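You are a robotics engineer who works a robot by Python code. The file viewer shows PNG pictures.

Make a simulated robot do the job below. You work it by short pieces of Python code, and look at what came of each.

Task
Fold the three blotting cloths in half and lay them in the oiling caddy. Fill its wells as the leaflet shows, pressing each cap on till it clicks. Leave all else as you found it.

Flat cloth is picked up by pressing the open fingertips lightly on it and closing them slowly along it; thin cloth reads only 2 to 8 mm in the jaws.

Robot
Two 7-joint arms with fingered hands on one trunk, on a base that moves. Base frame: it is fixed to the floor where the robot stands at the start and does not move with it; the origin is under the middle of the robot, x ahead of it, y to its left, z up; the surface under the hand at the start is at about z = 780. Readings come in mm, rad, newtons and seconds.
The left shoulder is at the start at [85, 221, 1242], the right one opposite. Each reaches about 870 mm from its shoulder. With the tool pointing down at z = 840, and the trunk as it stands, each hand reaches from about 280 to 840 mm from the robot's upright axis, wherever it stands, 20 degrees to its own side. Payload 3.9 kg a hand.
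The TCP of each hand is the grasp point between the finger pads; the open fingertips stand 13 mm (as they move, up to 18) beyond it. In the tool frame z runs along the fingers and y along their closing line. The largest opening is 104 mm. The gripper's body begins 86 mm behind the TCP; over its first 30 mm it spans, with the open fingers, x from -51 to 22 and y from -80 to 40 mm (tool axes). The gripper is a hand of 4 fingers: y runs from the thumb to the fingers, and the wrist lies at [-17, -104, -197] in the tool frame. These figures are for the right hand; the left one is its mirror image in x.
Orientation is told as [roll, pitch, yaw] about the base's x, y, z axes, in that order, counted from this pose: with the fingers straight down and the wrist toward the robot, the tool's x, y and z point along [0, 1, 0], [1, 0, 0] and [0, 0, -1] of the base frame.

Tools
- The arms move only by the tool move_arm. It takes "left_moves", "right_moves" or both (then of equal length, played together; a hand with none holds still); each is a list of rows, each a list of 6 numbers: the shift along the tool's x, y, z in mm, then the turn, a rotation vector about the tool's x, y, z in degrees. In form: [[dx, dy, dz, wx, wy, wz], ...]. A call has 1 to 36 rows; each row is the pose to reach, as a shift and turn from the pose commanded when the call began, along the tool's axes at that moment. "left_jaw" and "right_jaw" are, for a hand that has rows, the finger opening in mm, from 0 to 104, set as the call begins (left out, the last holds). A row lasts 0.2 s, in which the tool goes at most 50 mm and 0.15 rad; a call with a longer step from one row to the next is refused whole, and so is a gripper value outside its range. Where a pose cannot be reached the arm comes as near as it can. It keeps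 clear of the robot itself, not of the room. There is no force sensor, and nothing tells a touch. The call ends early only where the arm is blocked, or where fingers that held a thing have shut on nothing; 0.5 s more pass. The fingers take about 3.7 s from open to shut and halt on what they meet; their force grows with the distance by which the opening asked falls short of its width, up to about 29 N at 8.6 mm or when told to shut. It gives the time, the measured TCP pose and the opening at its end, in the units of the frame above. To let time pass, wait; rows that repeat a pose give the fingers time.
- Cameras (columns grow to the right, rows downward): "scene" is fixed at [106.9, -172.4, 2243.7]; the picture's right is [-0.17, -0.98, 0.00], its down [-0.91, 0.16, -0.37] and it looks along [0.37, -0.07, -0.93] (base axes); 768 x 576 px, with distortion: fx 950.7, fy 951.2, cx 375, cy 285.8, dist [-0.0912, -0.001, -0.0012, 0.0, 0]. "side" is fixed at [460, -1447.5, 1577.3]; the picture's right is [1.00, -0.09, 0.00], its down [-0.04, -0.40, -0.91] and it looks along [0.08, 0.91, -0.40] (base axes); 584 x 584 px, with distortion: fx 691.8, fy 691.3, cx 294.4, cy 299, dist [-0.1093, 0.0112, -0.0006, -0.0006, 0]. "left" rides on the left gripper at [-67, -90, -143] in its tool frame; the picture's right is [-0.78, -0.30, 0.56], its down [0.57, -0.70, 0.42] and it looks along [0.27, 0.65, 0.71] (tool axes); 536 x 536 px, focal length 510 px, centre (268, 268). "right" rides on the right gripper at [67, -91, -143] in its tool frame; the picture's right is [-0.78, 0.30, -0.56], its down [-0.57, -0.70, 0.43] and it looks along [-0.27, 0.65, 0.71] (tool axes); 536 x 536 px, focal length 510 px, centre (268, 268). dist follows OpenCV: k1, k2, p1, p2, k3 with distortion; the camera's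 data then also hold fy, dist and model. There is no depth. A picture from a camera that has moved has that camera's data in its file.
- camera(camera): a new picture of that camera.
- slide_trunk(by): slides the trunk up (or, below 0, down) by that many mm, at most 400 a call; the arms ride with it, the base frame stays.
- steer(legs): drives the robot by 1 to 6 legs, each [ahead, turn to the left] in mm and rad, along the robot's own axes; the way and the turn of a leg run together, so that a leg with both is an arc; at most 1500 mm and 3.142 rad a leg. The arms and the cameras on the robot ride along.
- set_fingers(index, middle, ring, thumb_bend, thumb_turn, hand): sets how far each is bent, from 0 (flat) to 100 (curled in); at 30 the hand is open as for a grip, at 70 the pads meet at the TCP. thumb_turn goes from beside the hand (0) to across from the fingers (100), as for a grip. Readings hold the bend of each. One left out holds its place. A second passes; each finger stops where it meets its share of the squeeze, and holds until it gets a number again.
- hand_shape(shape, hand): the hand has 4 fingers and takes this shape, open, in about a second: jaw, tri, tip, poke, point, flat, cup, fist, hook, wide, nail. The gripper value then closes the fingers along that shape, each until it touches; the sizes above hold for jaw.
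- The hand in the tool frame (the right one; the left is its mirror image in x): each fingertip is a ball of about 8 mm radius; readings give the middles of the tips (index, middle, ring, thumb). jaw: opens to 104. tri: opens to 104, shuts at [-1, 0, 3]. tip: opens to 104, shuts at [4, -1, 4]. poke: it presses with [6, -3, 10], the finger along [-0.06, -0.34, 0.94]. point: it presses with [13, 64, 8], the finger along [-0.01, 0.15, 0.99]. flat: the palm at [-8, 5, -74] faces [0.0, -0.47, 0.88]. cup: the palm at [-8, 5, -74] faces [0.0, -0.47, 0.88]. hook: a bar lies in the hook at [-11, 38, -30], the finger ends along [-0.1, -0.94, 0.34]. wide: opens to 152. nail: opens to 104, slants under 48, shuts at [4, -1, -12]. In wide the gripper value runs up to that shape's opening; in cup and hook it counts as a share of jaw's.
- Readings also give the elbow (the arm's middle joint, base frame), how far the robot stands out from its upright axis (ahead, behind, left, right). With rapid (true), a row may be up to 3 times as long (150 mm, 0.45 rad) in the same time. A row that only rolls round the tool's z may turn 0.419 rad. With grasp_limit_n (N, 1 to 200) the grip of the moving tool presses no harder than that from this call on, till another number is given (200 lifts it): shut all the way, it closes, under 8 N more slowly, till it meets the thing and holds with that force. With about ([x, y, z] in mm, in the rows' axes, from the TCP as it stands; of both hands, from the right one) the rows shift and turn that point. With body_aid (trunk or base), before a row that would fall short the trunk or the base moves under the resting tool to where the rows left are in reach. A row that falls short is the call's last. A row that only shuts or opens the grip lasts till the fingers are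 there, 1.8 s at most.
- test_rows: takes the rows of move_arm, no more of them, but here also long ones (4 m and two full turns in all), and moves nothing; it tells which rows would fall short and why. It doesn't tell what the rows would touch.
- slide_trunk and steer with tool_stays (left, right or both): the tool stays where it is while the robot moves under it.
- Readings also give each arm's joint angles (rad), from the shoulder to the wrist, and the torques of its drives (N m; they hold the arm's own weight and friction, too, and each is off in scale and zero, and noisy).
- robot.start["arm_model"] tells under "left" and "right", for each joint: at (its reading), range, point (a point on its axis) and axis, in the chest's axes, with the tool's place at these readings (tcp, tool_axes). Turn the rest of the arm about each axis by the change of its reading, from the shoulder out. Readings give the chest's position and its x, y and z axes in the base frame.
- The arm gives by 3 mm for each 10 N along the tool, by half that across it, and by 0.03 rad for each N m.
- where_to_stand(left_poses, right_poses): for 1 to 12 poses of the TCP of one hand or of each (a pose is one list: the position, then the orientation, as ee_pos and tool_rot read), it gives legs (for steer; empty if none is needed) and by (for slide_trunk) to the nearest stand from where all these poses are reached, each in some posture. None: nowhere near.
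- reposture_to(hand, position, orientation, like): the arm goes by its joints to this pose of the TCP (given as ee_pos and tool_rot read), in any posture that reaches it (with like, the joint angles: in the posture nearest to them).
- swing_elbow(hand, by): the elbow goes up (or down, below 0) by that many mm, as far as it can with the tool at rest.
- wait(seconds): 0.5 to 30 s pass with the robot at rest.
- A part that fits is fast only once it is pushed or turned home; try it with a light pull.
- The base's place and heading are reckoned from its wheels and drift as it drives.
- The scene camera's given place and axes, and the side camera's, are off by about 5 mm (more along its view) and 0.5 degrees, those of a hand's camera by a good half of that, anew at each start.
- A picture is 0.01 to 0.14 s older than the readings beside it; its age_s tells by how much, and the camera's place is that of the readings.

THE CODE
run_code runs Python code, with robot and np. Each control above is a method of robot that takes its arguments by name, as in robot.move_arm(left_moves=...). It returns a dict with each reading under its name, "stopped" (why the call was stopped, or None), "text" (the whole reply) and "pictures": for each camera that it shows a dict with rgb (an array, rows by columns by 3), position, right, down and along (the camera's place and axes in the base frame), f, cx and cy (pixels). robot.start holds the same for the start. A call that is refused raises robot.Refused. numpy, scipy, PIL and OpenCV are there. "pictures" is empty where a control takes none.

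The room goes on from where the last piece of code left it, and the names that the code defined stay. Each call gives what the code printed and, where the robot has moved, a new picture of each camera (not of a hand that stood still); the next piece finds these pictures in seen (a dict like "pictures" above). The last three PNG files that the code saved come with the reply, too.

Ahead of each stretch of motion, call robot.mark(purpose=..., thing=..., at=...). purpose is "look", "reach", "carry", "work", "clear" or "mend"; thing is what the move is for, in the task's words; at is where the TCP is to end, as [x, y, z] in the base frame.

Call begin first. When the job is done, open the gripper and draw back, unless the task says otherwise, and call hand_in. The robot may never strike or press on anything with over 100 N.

Request:
begin()

```text
The code runs in /workdir/runs/start0.
time: 0.0
left_ee_pos: [593.1, -65.6, 1007.3]
left_tool_rot: [-0.007, 0.002, -0.007]
left_width: 103.8
left_shape: jaw
left_bend: [30.0, 30.0, 30.0, 30.0, 98.0]
left_fingertips: [[-11.7, 58.9, 2.5], [10.9, 59.5, 3.5], [34.7, 60.2, -0.5], [1.2, -59.7, 1.1]]
left_joint angles: [0.789, 0.087, -0.744, 1.625, 0.108, -1.686, 0.963]
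left_joint torques: [15.66, -3.32, 4.32, 6.47, -1.16, 0.51, -0.05]
left_elbow: [297.9, 197.0, 1046.0]
right_ee_pos: [339.7, -402.0, 928.5]
right_tool_rot: [-0.007, 0.0, 0.005]
right_width: 103.8
right_shape: jaw
right_bend: [30.0, 30.0, 30.0, 30.0, 98.0]
right_fingertips: [[12.2, 58.3, 3.6], [-10.9, 59.5, 3.8], [-35.1, 58.9, -0.1], [0.4, -59.3, 1.4]]
right_joint angles: [-1.114, 1.138, 0.45, 2.508, 0.691, -0.716, 0.579]
right_joint torques: [-0.26, 3.74, 7.51, 3.79, -0.75, 0.43, 0.15]
right_elbow: [-102.0, -464.0, 1211.9]
trunk travel left (down, up): [-689.0, 251.0]
robot x, y, heading: [-0.2, -0.3, 0.001]
stands out: [670.0, 240.0, 290.0, 540.0]
chest position: [0.2, -0.2, 1235.7]
chest axes: [[1.0, 0.0, -0.0001], [0.0, 1.0, 0.0002], [0.0001, -0.0002, 1.0]]
at 0 s; pictures: scene, right, left, side
```

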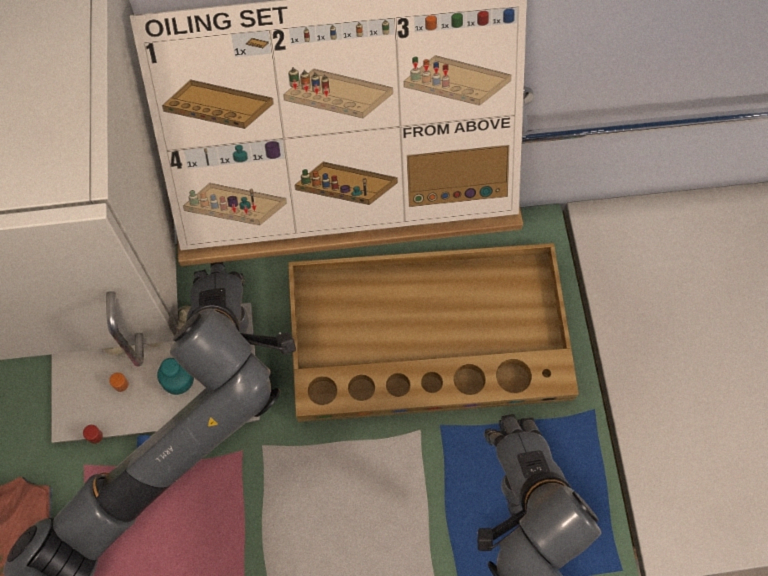

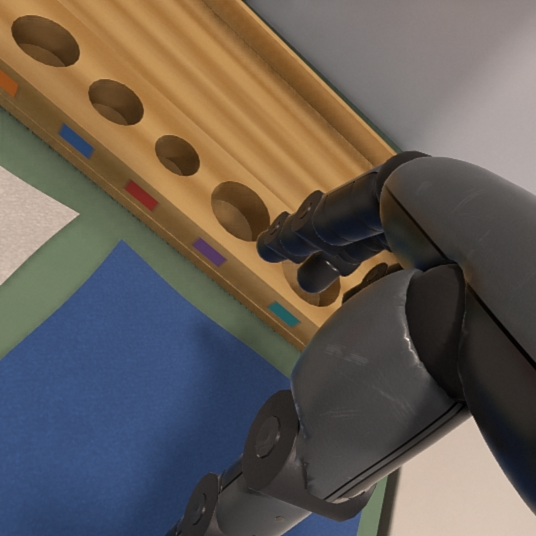

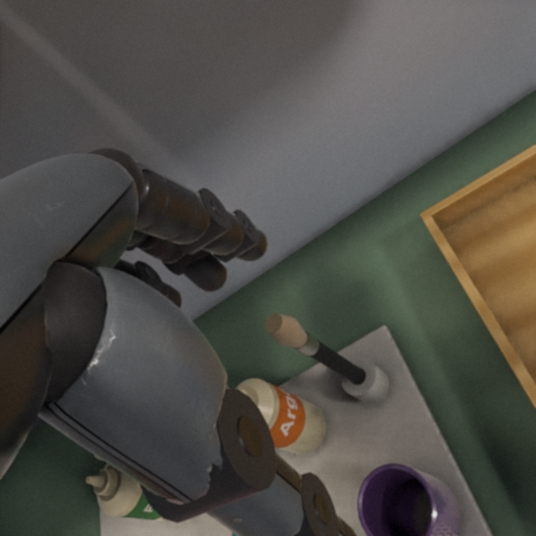

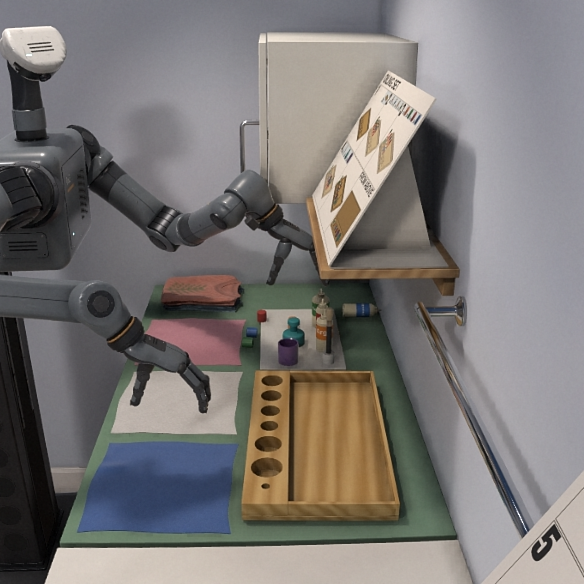

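```python
from PIL import Image
import cv2
S=robot.start
print(S.keys())
P=S['pictures']
for k,v in P.items():
    print(k,{a:(b if a!='rgb' else b.shape) for a,b in v.items()})
def crop(img,box,s,name):
    im=Image.fromarray(img).crop(box)
    im=im.resize((int(im.width*s),int(im.height*s)),Image.LANCZOS)
    im.save(name)
crop(P['scene']['rgb'],(130,0,535,260),3.6,'a.png')
crop(P['side']['rgb'],(130,260,410,400),5,'b.png')
crop(P['scene']['rgb'],(0,240,640,576),2.2,'c.png')
print(S['arm_model'])
```

```text
dict_keys(['stopped', 'text', 'time', 'left_ee_pos', 'left_tool_rot', 'left_width', 'left_shape', 'left_bend', 'left_fingertips', 'left_joint angles', 'left_joint torques', 'left_elbow', 'right_ee_pos', 'right_tool_rot', 'right_width', 'right_shape', 'right_bend', 'right_fingertips', 'right_joint angles', 'right_joint torques', 'right_elbow', 'trunk travel left (down, up)', 'robot x, y, heading', 'stands out', 'chest position', 'chest axes', 'pictures', 'arm_model'])
scene {'position': array([ 106.9, -172.4, 2243.7]), 'right': array([-0.1741, -0.9847,  0.    ]), 'down': array([-0.9132,  0.1615, -0.3741]), 'along': array([ 0.3683, -0.0651, -0.9274]), 'f': 950.7, 'cx': 375.0, 'cy': 285.8, 'fy': 951.2, 'dist': array([-0.0912, -0.001 , -0.0012,  0.    ,  0.    ]), 'model': 'radial', 'age_s': 0.118, 'rgb': (576, 768, 3)}
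right {'position': array([ 248.4, -334.9, 1070.9]), 'right': array([ 0.3007, -0.7708,  0.5618]), 'down': array([-0.6986, -0.579 , -0.4204]), 'along': array([ 0.6493, -0.266 , -0.7125]), 'f': 509.8, 'cx': 268.0, 'cy': 268.0, 'age_s': 0.129, 'rgb': (536, 536, 3)}
left {'position': array([ 503. , -129.6, 1149.3]), 'right': array([-0.3026, -0.7775, -0.5513]), 'down': array([-0.6993,  0.5741, -0.4258]), 'along': array([ 0.6476,  0.2567, -0.7175]), 'f': 509.8, 'cx': 268.0, 'cy': 268.0, 'age_s': 0.121, 'rgb': (536, 536, 3)}
side {'position': array([  460. , -1447.5,  1577.3]), 'right': array([ 0.9962, -0.0867,  0.    ]), 'down': array([-0.0351, -0.403 , -0.9145]), 'along': array([ 0.0793,  0.9111, -0.4046]), 'f': 691.8, 'cx': 294.4, 'cy': 299.0, 'fy': 691.3, 'dist': array([-0.1093,  0.0112, -0.0006, -0.0006,  0.    ]), 'model': 'radial', 'age_s': 0.125, 'rgb': (584, 584, 3)}
{'left': {'at': [0.78959, 0.08762, -0.74334, 1.6242, 0.10769, -1.68564, 0.96325], 'range': [[-1.15192, 2.96706], [-0.40143, 2.56563], [-2.56563, 2.56563], [0.03491, 2.51327], [-2.86234, 2.86234], [-2.00713, 2.00713], [-3.00197, 3.00197]], 'point': [[69.9, 153.7, 0.1], [84.4, 221.5, 5.9], [144.7, 221.6, -56.6], [297.6, 197.7, -190.4], [360.3, 107.5, -163.4], [488.8, -46.3, -31.7], [521.9, -46.8, -75.7]], 'axis': [[0.0, -0.9554, -0.2954], [0.704, -0.2097, 0.6785], [-0.6942, -0.0019, 0.7198], [-0.5866, -0.5779, -0.5673], [-0.3793, 0.815, -0.438], [-0.6601, -0.5701, -0.4891], [-0.6006, 0.0096, 0.7995]], 'slides': [False, False, False, False, False, False, False], 'tcp': [592.9, -65.1, -228.3], 'tool_axes': [[0.0064, 1.0, -0.0072], [1.0, -0.0064, -0.0014], [-0.0015, -0.0072, -1.0]]}, 'right': {'at': [-1.11404, 1.13743, 0.45064, 2.50874, 0.69098, -0.71541, 0.58015], 'range': [[-1.15192, 2.96706], [-0.40143, 2.56563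], [-2.56563, 2.56563], [0.03491, 2.51327], [-2.86234, 2.86234], [-2.00713, 2.00713], [-3.00197, 3.00197]], 'point': [[69.9, -153.3, 0.1], [51.4, -219.5, 11.1], [-0.7, -288.6, 5.7], [-101.8, -464.1, -23.3], [1.3, -450.1, -67.6], [235.0, -417.5, -110.4], [268.1, -417.7, -154.3]], 'axis': [[0.0, -0.9553, 0.2957], [-0.4411, 0.2654, 0.8573], [-0.6008, -0.797, -0.0624], [0.408, -0.3728, 0.8334], [0.891, 0.3616, -0.2744], [0.4412, -0.8319, 0.3365], [0.6027, -0.0031, -0.798]], 'slides': [False, False, False, False, False, False, False], 'tcp': [339.5, -401.7, -307.0], 'tool_axes': [[-0.0046, 1.0, -0.0074], [1.0, 0.0047, 0.0011], [0.0011, -0.0074, -1.0]]}}
at 0 s; pictures: a.png, b.png, c.png
```

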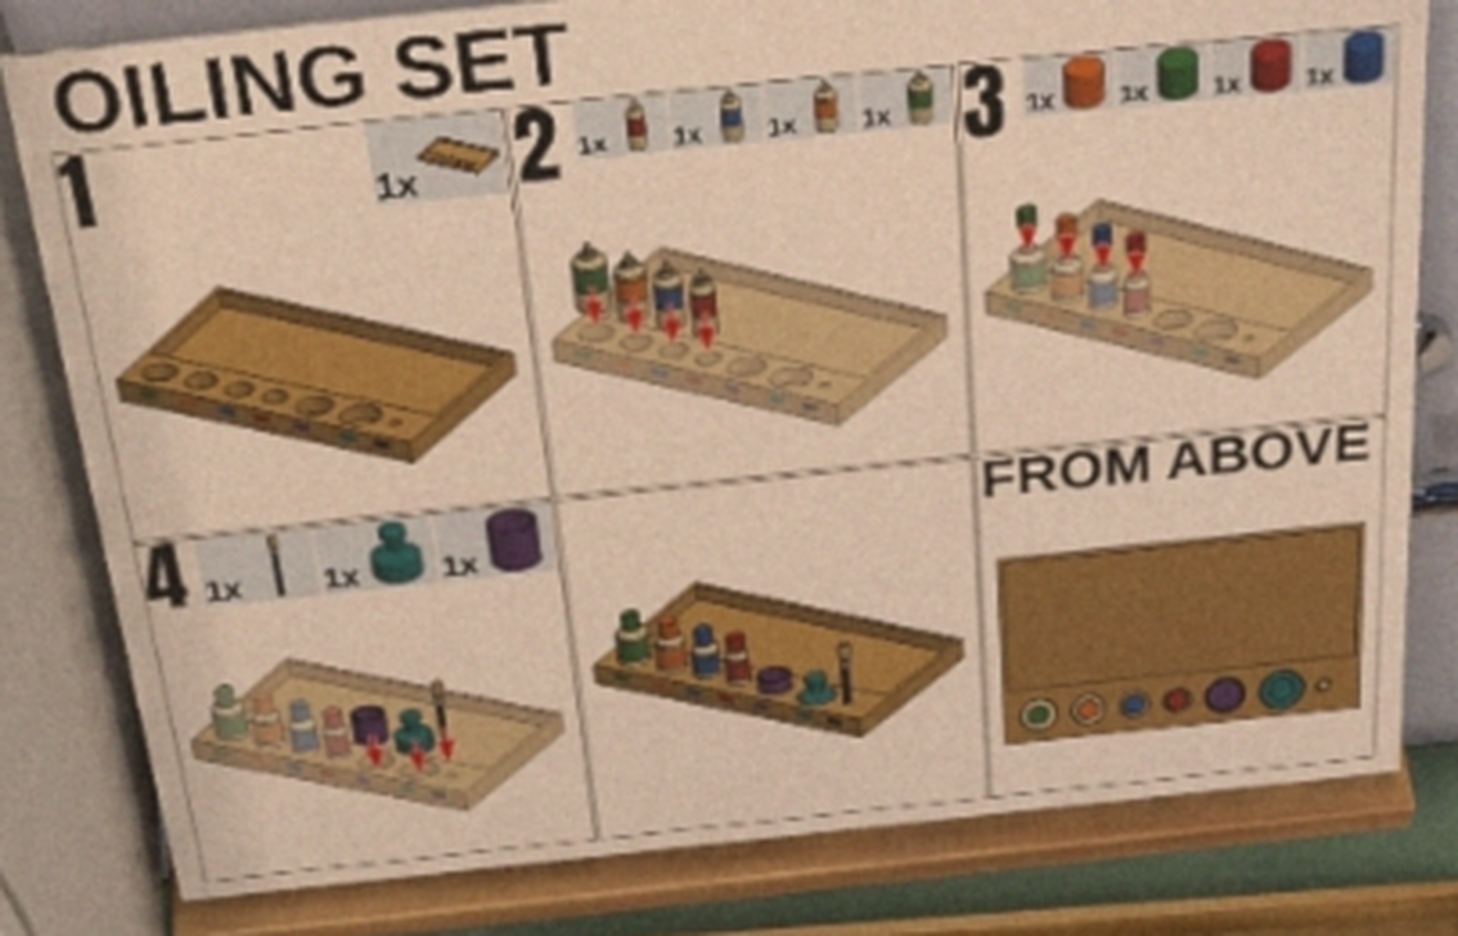

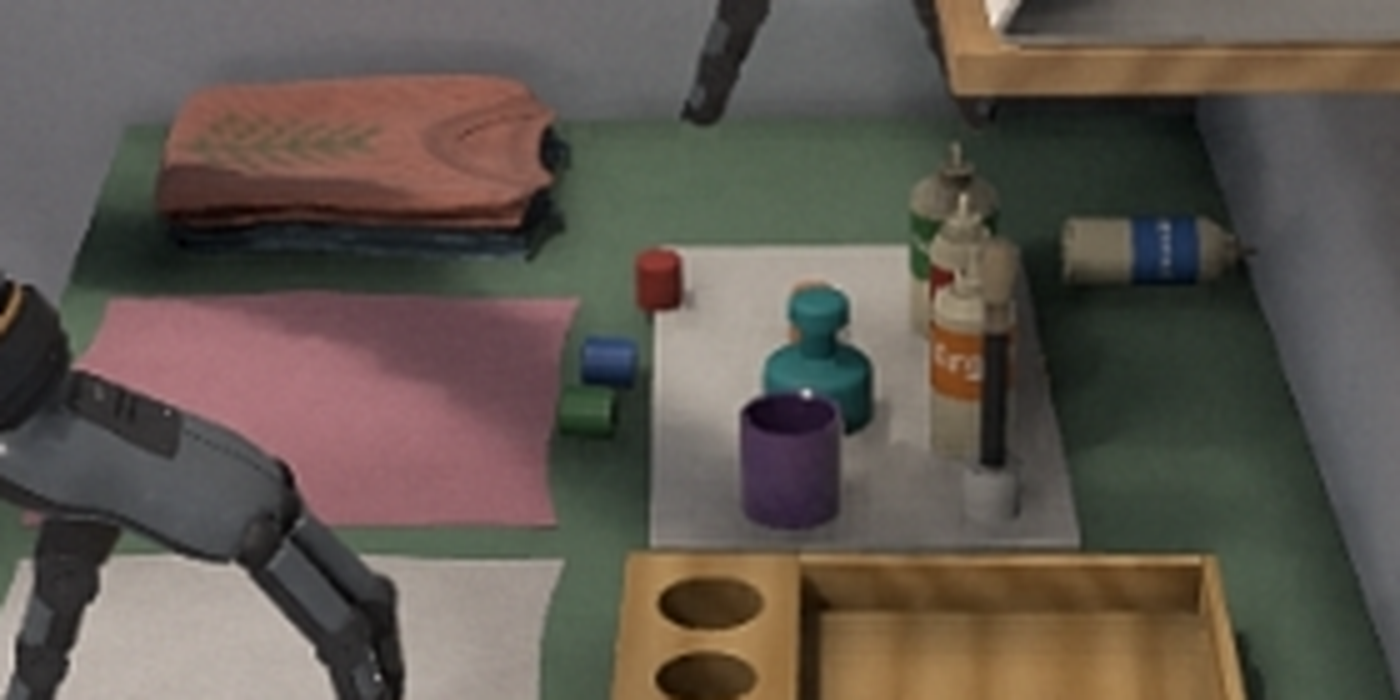

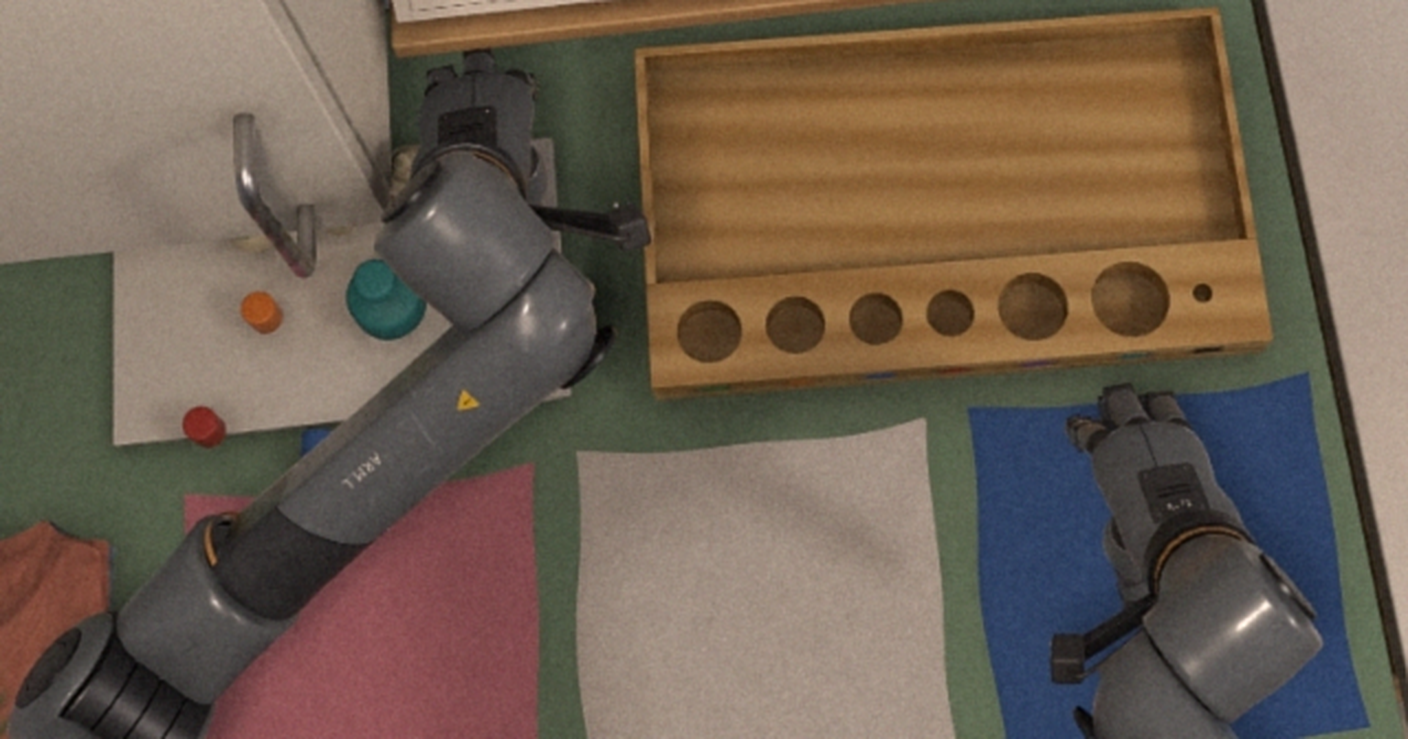

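```python
from scipy.spatial.transform import Rotation as Rot
np.set_printoptions(precision=1,suppress=True,linewidth=160)
def camK(c):
    K=np.array([[c['f'],0,c['cx']],[0,c.get('fy',c['f']),c['cy']],[0,0,1.]])
    d=np.array(c.get('dist',np.zeros(5)),float)
    R=np.array([c['right'],c['down'],c['along']],float)
    return K,d,R,np.array(c['position'],float)
def ray(c,uv):
    K,d,R,p=camK(c)
    n=cv2.undistortPointsIter(np.array(uv,float).reshape(1,1,2),K,d,None,None,(cv2.TERM_CRITERIA_COUNT|cv2.TERM_CRITERIA_EPS,50,1e-9)).ravel()
    v=R.T@np.array([n[0],n[1],1]);return p,v/np.linalg.norm(v)
def onz(c,uv,z=780):
    p,v=ray(c,uv);return p+v*(z-p[2])/v[2]
def proj(c,X):
    K,d,R,p=camK(c)
    X=np.atleast_2d(np.array(X,float))
    Y=(X-p)@R.T
    uv,_=cv2.projectPoints(Y.reshape(-1,1,3),np.zeros(3),np.zeros(3),K,d)
    return uv.reshape(-1,2)
def tri(*obs):
    A=np.zeros((3,3));b=np.zeros(3)
    rs=[ray(c,uv) for c,uv in obs]
    for p,v in rs:
        M=np.eye(3)-np.outer(v,v);A+=M;b+=M@p
    X=np.linalg.solve(A,b)
    return X,[round(float(np.linalg.norm(np.cross(X-p,v))),1) for p,v in rs]
def view(c,box,s,name,grid=20,pts=None):
    img=c['rgb'] if isinstance(c,dict) else c
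    im=Image.fromarray(img).crop(box)
    im=np.array(im.resize((int(im.width*s),int(im.height*s)),Image.BICUBIC)).copy()
    if grid:
        for u in range((box[0]//grid+1)*grid,box[2],grid):
            x=int((u-box[0]+.5)*s);cv2.line(im,(x,0),(x,8),(255,255,0),1);cv2.putText(im,str(u),(x-12,20),0,.4,(255,255,0),1)
        for v in range((box[1]//grid+1)*grid,box[3],grid):
            y=int((v-box[1]+.5)*s);cv2.line(im,(0,y),(8,y),(255,255,0),1);cv2.putText(im,str(v),(10,y+4),0,.4,(255,255,0),1)
    if pts is not None:
        for u,v in np.array(pts).reshape(-1,2):
            cv2.circle(im,(int(round((u-box[0]+.5)*s)),int(round((v-box[1]+.5)*s))),1,(0,255,255),-1)
    Image.fromarray(im).save(name)
def topdown(c,z,xr,yr,s,name=None,step=50):
    xs=np.arange(xr[1],xr[0],-1/s);ys=np.arange(yr[1],yr[0],-1/s)
    Y,X=np.meshgrid(ys,xs)
    K,d,R,p=camK(c)
    Q=(np.stack([X,Y,np.full_like(X,z)],-1)-p)@R.T
    a=Q[...,0]/Q[...,2];b=Q[...,1]/Q[...,2];r2=a*a+b*b
    k=1+d[0]*r2+d[1]*r2*r2
    u=K[0,0]*(a*k+2*d[2]*a*b+d[3]*(r2+2*a*a))+K[0,2];v=K[1,1]*(b*k+d[2]*(r2+2*b*b)+2*d[3]*a*b)+K[1,2]
    u[Q[...,2]<=0]=-10
    im=cv2.remap(c['rgb'],u.astype(np.float32),v.astype(np.float32),cv2.INTER_CUBIC)
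    ov=im.copy()
    for x in range(int(np.ceil(xr[0]/step)*step),int(xr[1]),step):
        r=int((xr[1]-x)*s);cv2.line(ov,(0,r),(im.shape[1],r),(255,255,0),1);cv2.putText(im,str(x),(2,r-2),0,.4,(255,255,0),1);cv2.putText(ov,str(x),(2,r-2),0,.4,(255,255,0),1)
    for y in range(int(np.ceil(yr[0]/step)*step),int(yr[1]),step):
        r=int((yr[1]-y)*s);cv2.line(ov,(r,0),(r,im.shape[0]),(255,255,0),1);cv2.putText(im,str(y),(r+2,12),0,.4,(255,255,0),1);cv2.putText(ov,str(y),(r+2,12),0,.4,(255,255,0),1)
    im=cv2.addWeighted(im,.7,ov,.3,0)
    if name: Image.fromarray(im).save(name)
    return im
P0=P
topdown(P['scene'],780,(150,850),(-700,500),1.2,'a.png')
topdown(P['side'],780,(150,850),(-700,500),1.2,'b.png')
view(P['side'],(220,270,420,540),5,'c.png',10)
```

```text
at 0 s; pictures: a.png, b.png, c.png
```

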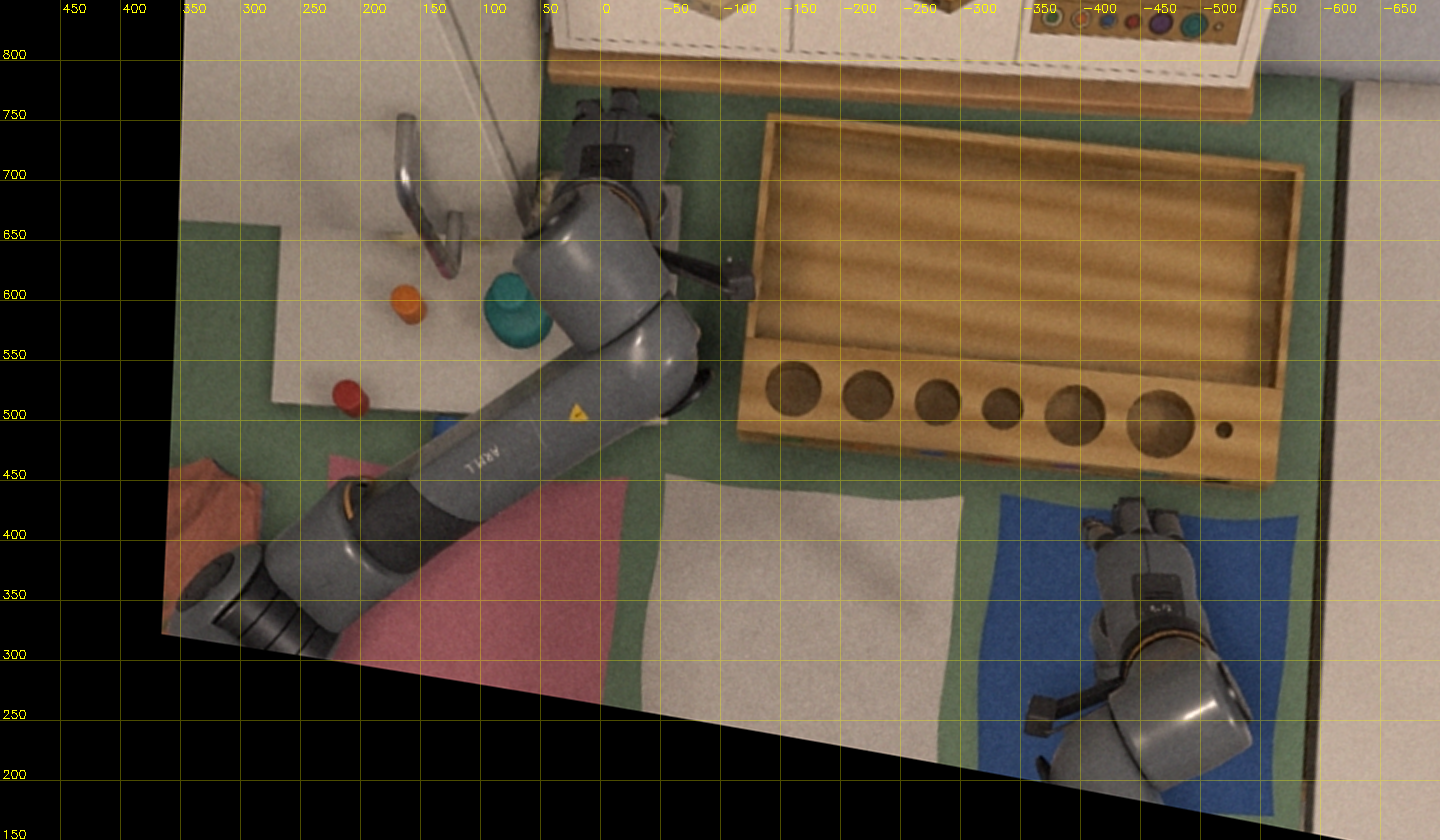

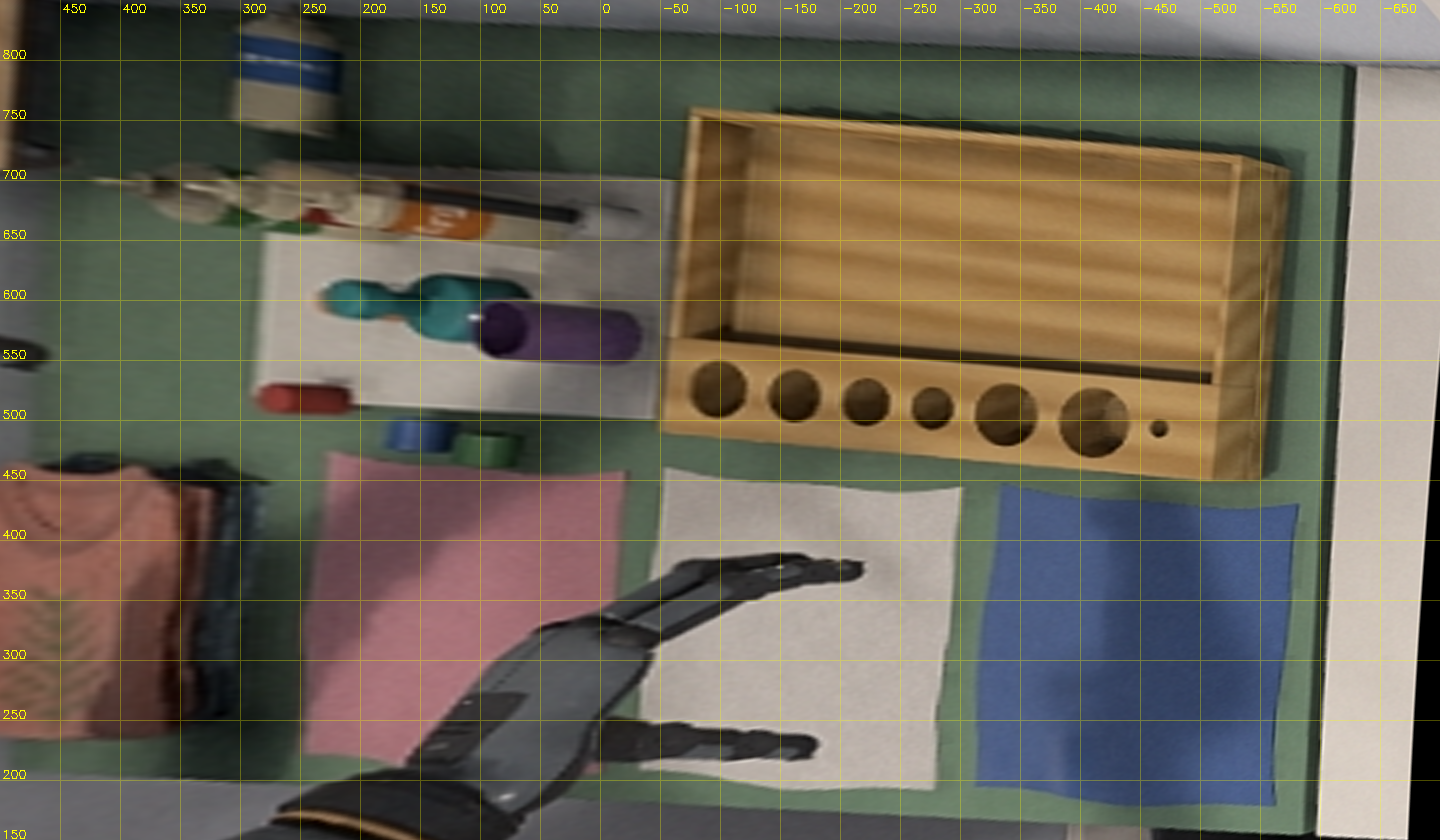

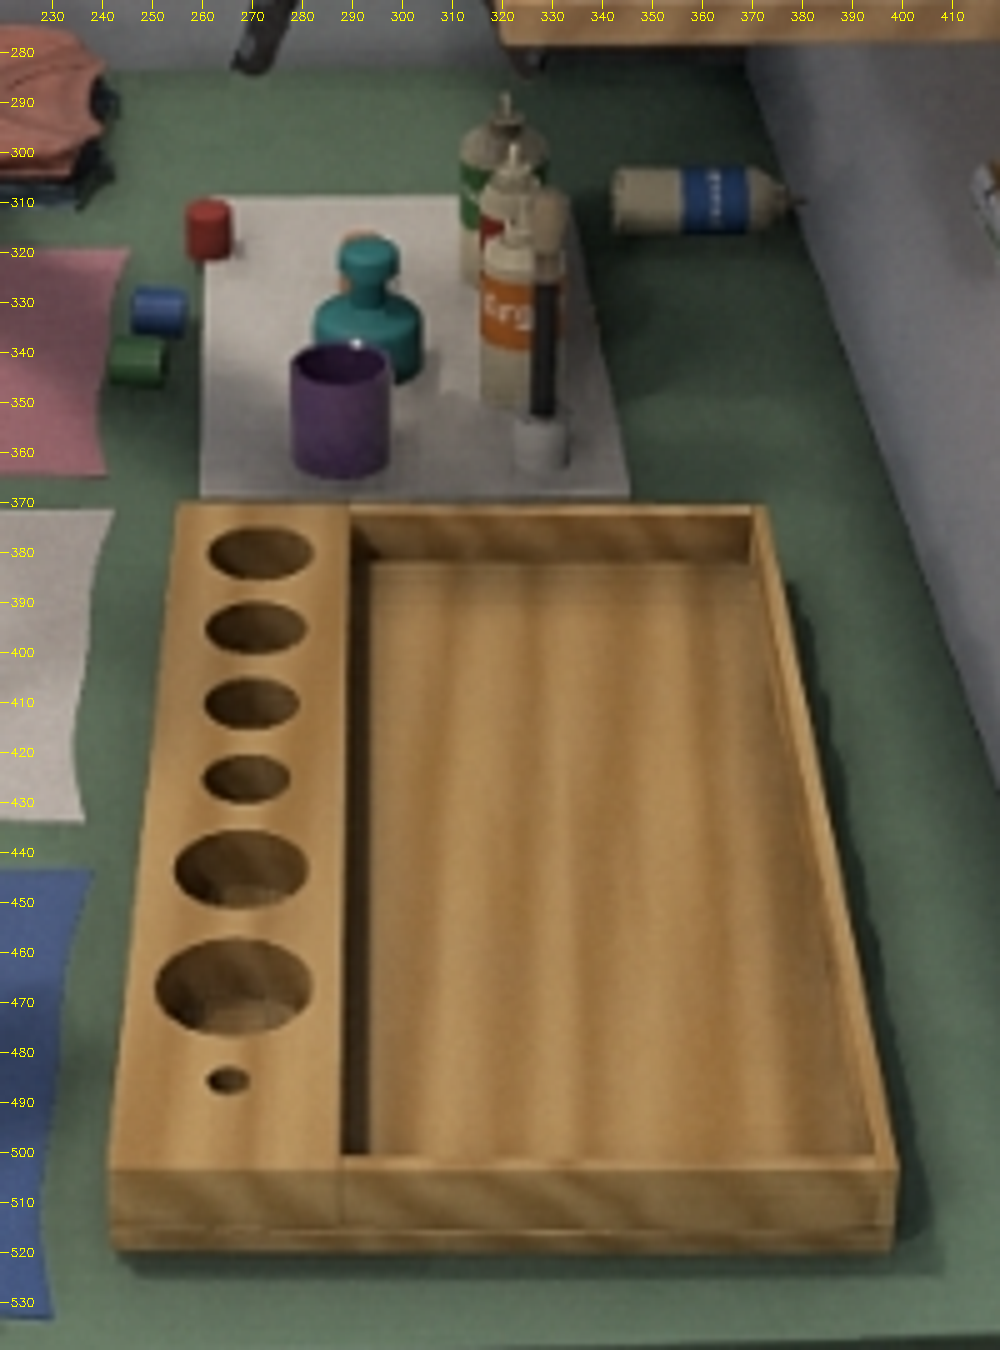

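```python
view(P['side'],(220,20,470,300),4,'a.png',10)
view(P['scene'],(0,160,300,460),4,'b.png',10)
view(P['scene'],(280,230,600,430),4.5,'c.png',10)
```

```text
at 0 s; pictures: a.png, b.png, c.png
```

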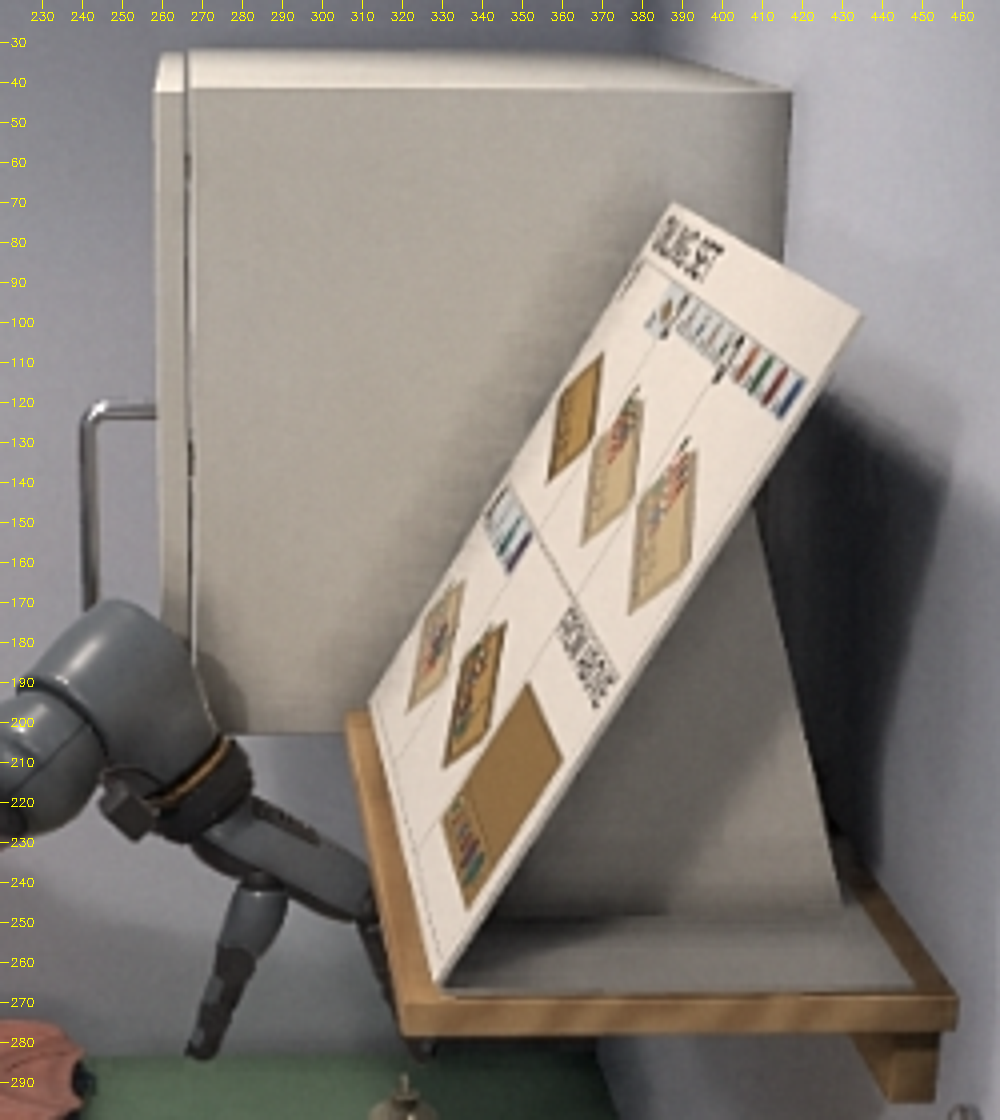

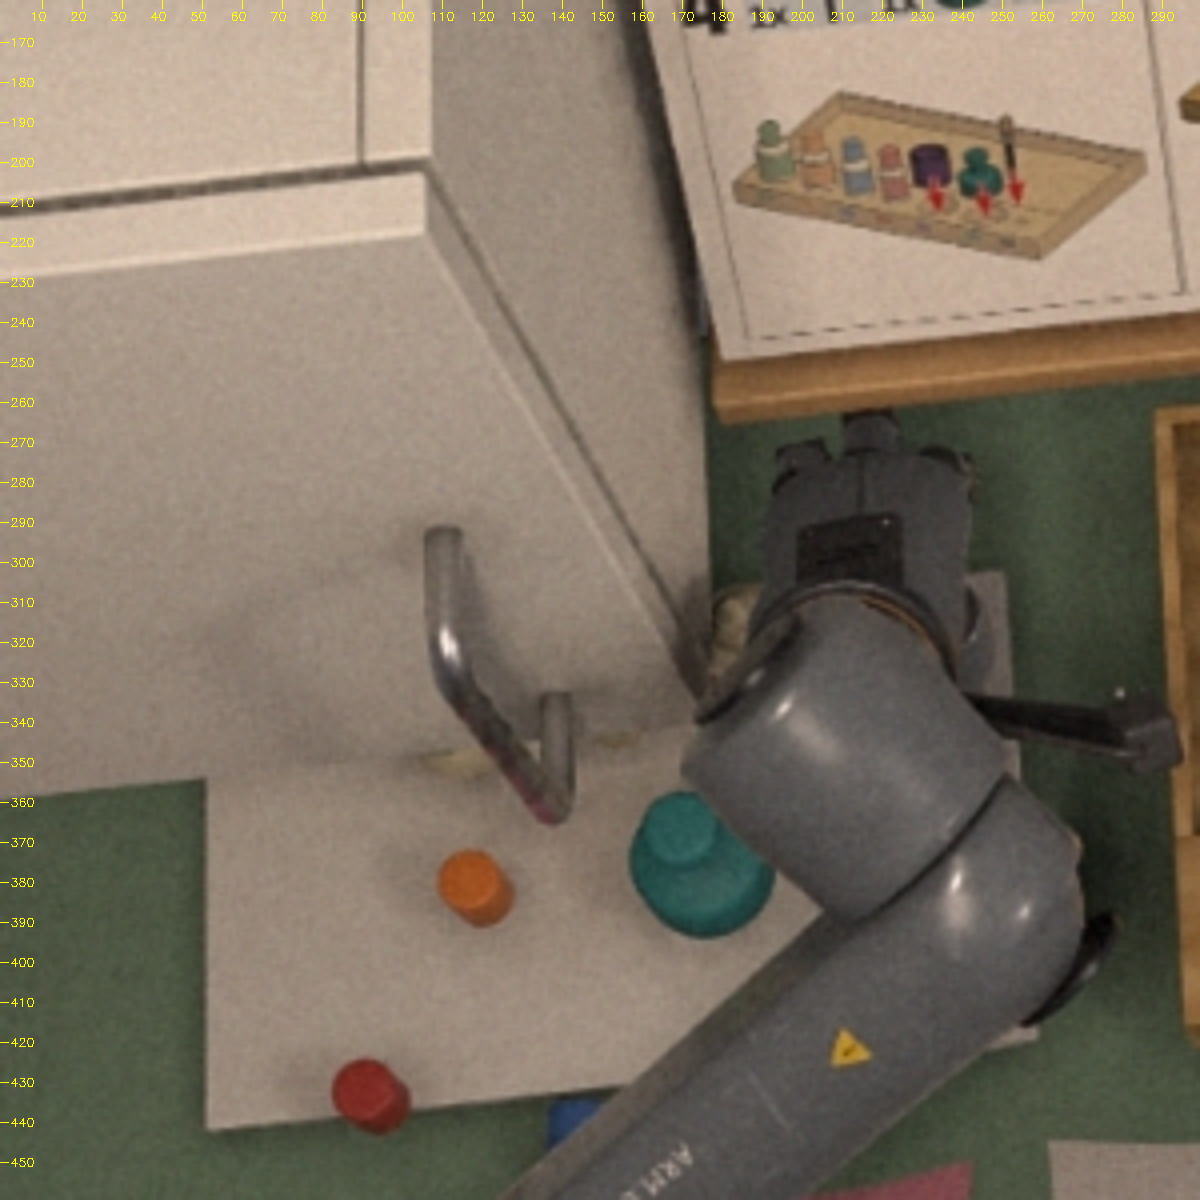

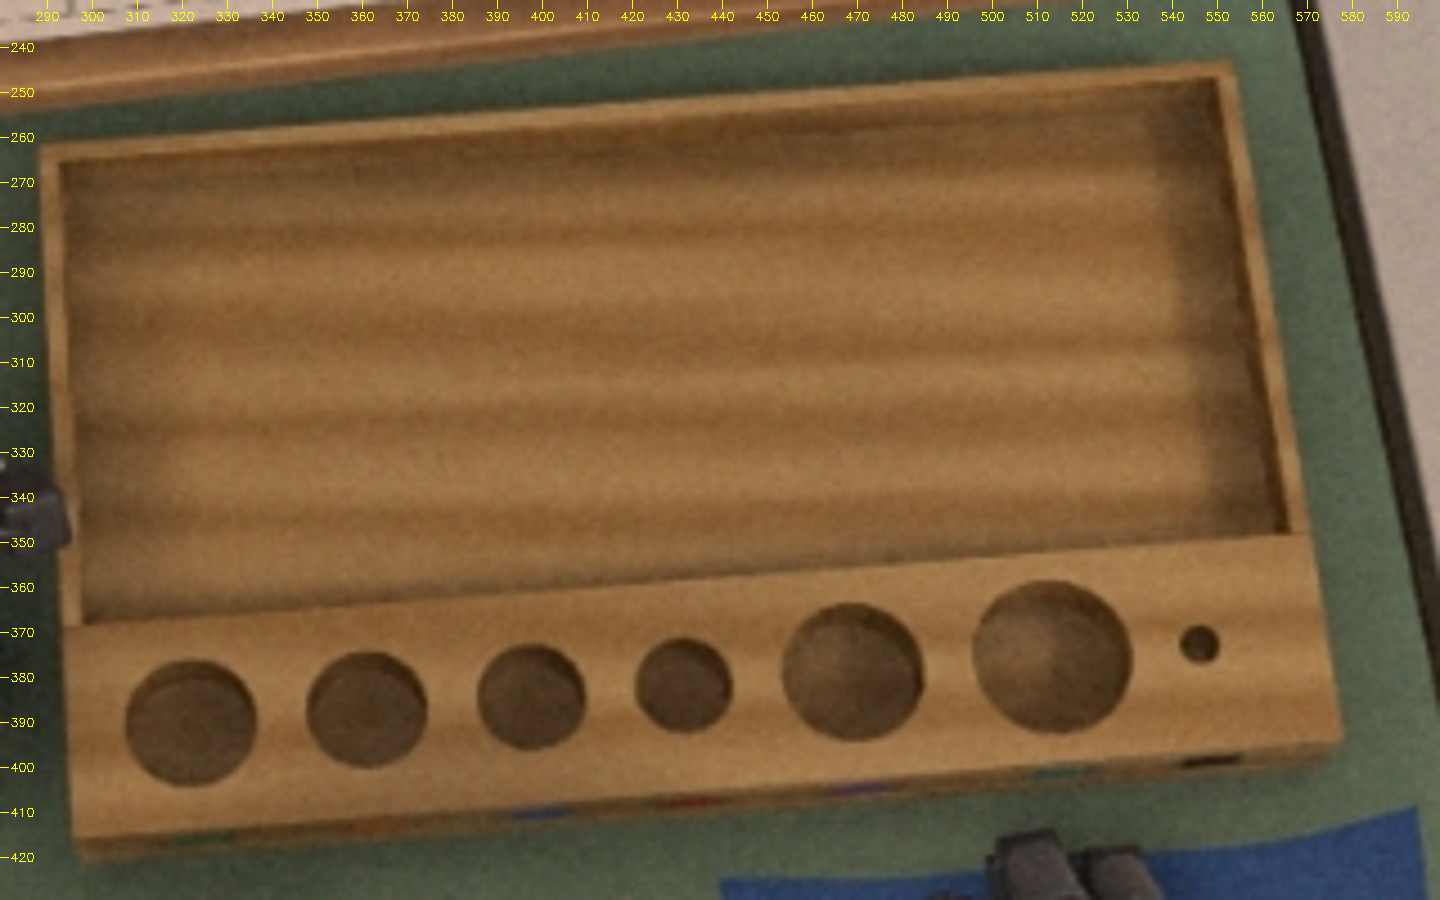

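```python
sc,sd=P0['scene'],P0['side']
pairs={
'w_green':((322,390),(271.5,380)),
'w_orange':((361,387),(270.6,395)),
'w_blue':((397.6,384.3),(269.8,410.1)),
'w_red':((431.5,381.7),(268.7,425.2)),
'w_purple':((469,378.8),(267.6,443.3)),
'w_teal':((513.3,375.4),(266.2,466.7)),
'w_brush':((546,372.6),(265,485.6)),
'cad_FL':((295.5,415.5),(255,370)),
'cad_FR':((577.5,393.7),(241,503.3)),
'cad_BL':((288,261.7),(372.6,370.5)),
'cad_BR':((553.5,243),(399.3,503.3)),
'cad_FRbot':((574.5,399),(241.5,519.5)),
'cab_top_front_right':((105.5,218),(258,42)),
'cab_top_door_right':((107,200),(267,41.5)),
'handle_top':((110,292),(258.5,122)),
'handle_top_c':((112,324),(242.5,123.5)),
'shelf_FL':((178,254),(305.5,198)),
'shelf_FR':((522,216),(320,269.5)),
'redcap_top':((91.3,432.5),(261,311.5)),
'teal_top':((170,365.5),(293.3,319.5)),
'paper_NL':((51,442),(260.5,309)),
'paper_NR':((258.5,419.5),(259.5,368.5)),
'paper_FR':((250.5,302.5),(345.5,368)),
'blue_FL':((440,425),(238,443.5)),
'blue_FR':((594.5,408.5),(230,533)),
'white_FL':((262,444.5),(242,371.5)),
'pink_FR':((242.5,451),(240.5,364.5)),
}
for k,(a,b) in pairs.items():
    print(k,*tri((sc,a),(sd,b)))
print(onz(sd,(360,313),800),onz(sd,(342,310),800),onz(sd,(380,310),800))
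```

```text
w_green [ 519.6 -160.8  816.2] [3.1, 3.1]
w_orange [ 514.1 -221.3  816. ] [3.3, 3.3]
w_blue [ 508.9 -278.1  815.8] [3.7, 3.7]
w_red [ 503.9 -330.9  815.8] [3.8, 3.8]
w_purple [ 498.5 -389.5  815.5] [4.0, 4.0]
w_teal [ 492.  -459.1  815.3] [4.3, 4.3]
w_brush [ 487.3 -510.8  815.4] [4.4, 4.4]
cad_FL [ 486.1 -114.3  816.2] [2.8, 2.8]
cad_FR [ 445.6 -551.4  814.2] [4.5, 4.5]
cad_BL [ 744.1 -139.6  815.9] [3.2, 3.2]
cad_BR [ 703.6 -577.2  815.3] [5.3, 5.3]
cad_FRbot [ 445.5 -553.3  781.2] [4.3, 4.3]
cab_top_front_right [ 511.2   -2.2 1495.7] [2.4, 2.4]
cab_top_door_right [ 528.8   -4.8 1496.4] [2.7, 2.7]
handle_top [ 511.7   36.3 1331.1] [1.3, 1.3]
handle_top_c [ 477.5   37.5 1328.2] [1.6, 1.6]
shelf_FL [ 610.7  -16.2 1178.4] [2.5, 2.5]
shelf_FR [ 588.4 -443.5 1180.9] [0.8, 0.8]
redcap_top [513.4 201.6 811.7] [2.2, 2.2]
teal_top [586.9  63.  851.4] [2.1, 2.1]
paper_NL [515.2 272.7 786.5] [1.6, 1.6]
paper_NR [497.8 -54.8 785.7] [2.8, 2.8]
paper_FR [696.1 -67.6 784.2] [2.9, 2.9]
blue_FL [ 442.8 -334.2  778.7] [4.3, 4.3]
blue_FR [ 425.6 -581.5  778.8] [4.8, 4.8]
white_FL [458.  -54.5 779.8] [2.1, 2.1]
pink_FR [454.  -23.  780.4] [3.3, 3.3]
[778.1 196.  800. ] [733.2 219.1 800. ] [835.  210.1 800. ]
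at 0 s; pictures: none, as the robot has not moved
```

```python
def ony(c,uv,y):
    p,v=ray(c,uv);return p+v*(y-p[1])/v[1]
def onx(c,uv,x):
    p,v=ray(c,uv);return p+v*(x-p[0])/v[0]
print('cab bottom',ony(sd,(285,203),-5),'cab back top',ony(sd,(417,42),-20),'cab far top',onz(sd,(260,32.5),1496))
print('shelf bottom',ony(sd,(320,278),-443.5),ony(sd,(458,277),-455),'bracket',ony(sd,(448,295),-400))
print('table',[onz(sd,u) for u in [(156,285),(60,546),(457,540),(369,284)]])
print('handle bottom',ony(sc,(138,333),36),ony(sc,(137,362),37))
print('rail',ony(sd,(420,305),0), tri((sc,(524,137)),(sd,(480,430))))
print('chest',ony(sd,(88,160),0),ony(sd,(80,260),0),ony(sd,(62,268),-100),ony(sd,(20,272),-60),ony(sd,(60,500),-60))
for k,u in dict(green=(320.4,326.5),green_tip=(320.4,288),orange=(323.8,348),brushbase=(327.5,362),purple=(287.5,361),teal=(293,342),bluecap=(251,334),greencap=(247,344)).items(): print(k,onz(sd,u,783))
view(sd,(0,250,260,584),3.5,'a.png',20)
view(P0['left'],(0,270,536,536),2.6,'b.png',20)
view(P0['right'],(0,0,400,380),3,'c.png',20)
```

```text
cab bottom [ 565.2   -5.  1164.1] cab back top [ 831.3  -20.  1498. ] cab far top [ 535.1  436.5 1496. ]
shelf bottom [ 587.9 -443.5 1166.1] [ 808.9 -455.  1164.9] bracket [ 813.8 -400.  1109.5]
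table [array([212. , 487.2, 780. ]), array([ 158.1, -593.7,  780. ]), array([ 794.1, -632. ,  780. ]), array([848.9, 439.3, 780. ])]
handle bottom [ 508.8   36.  1205.7] [ 468.3   37.  1221.1]
rail [883.    0.  907.6] (array([ 841.4, -544. ,  929.5]), [1.6, 1.6])
chest [ 155.     0.  1267.4] [ 112.6    0.  1046.4] [  97.6 -100.  1067. ] [  -3.3  -60.  1046.1] [ -6.7 -60.  434.1]
green [667.8 158.8 783. ]
green_tip [698.9 414.3 783. ]
orange [661.6  39.3 783. ]
brushbase [661.5 -31.3 783. ]
purple [568.1 -18.2 783. ]
teal [589.3  77.7 783. ]
bluecap [486.4 131.  783. ]
greencap [474.9  76.8 783. ]
at 0 s; pictures: a.png, b.png, c.png
```

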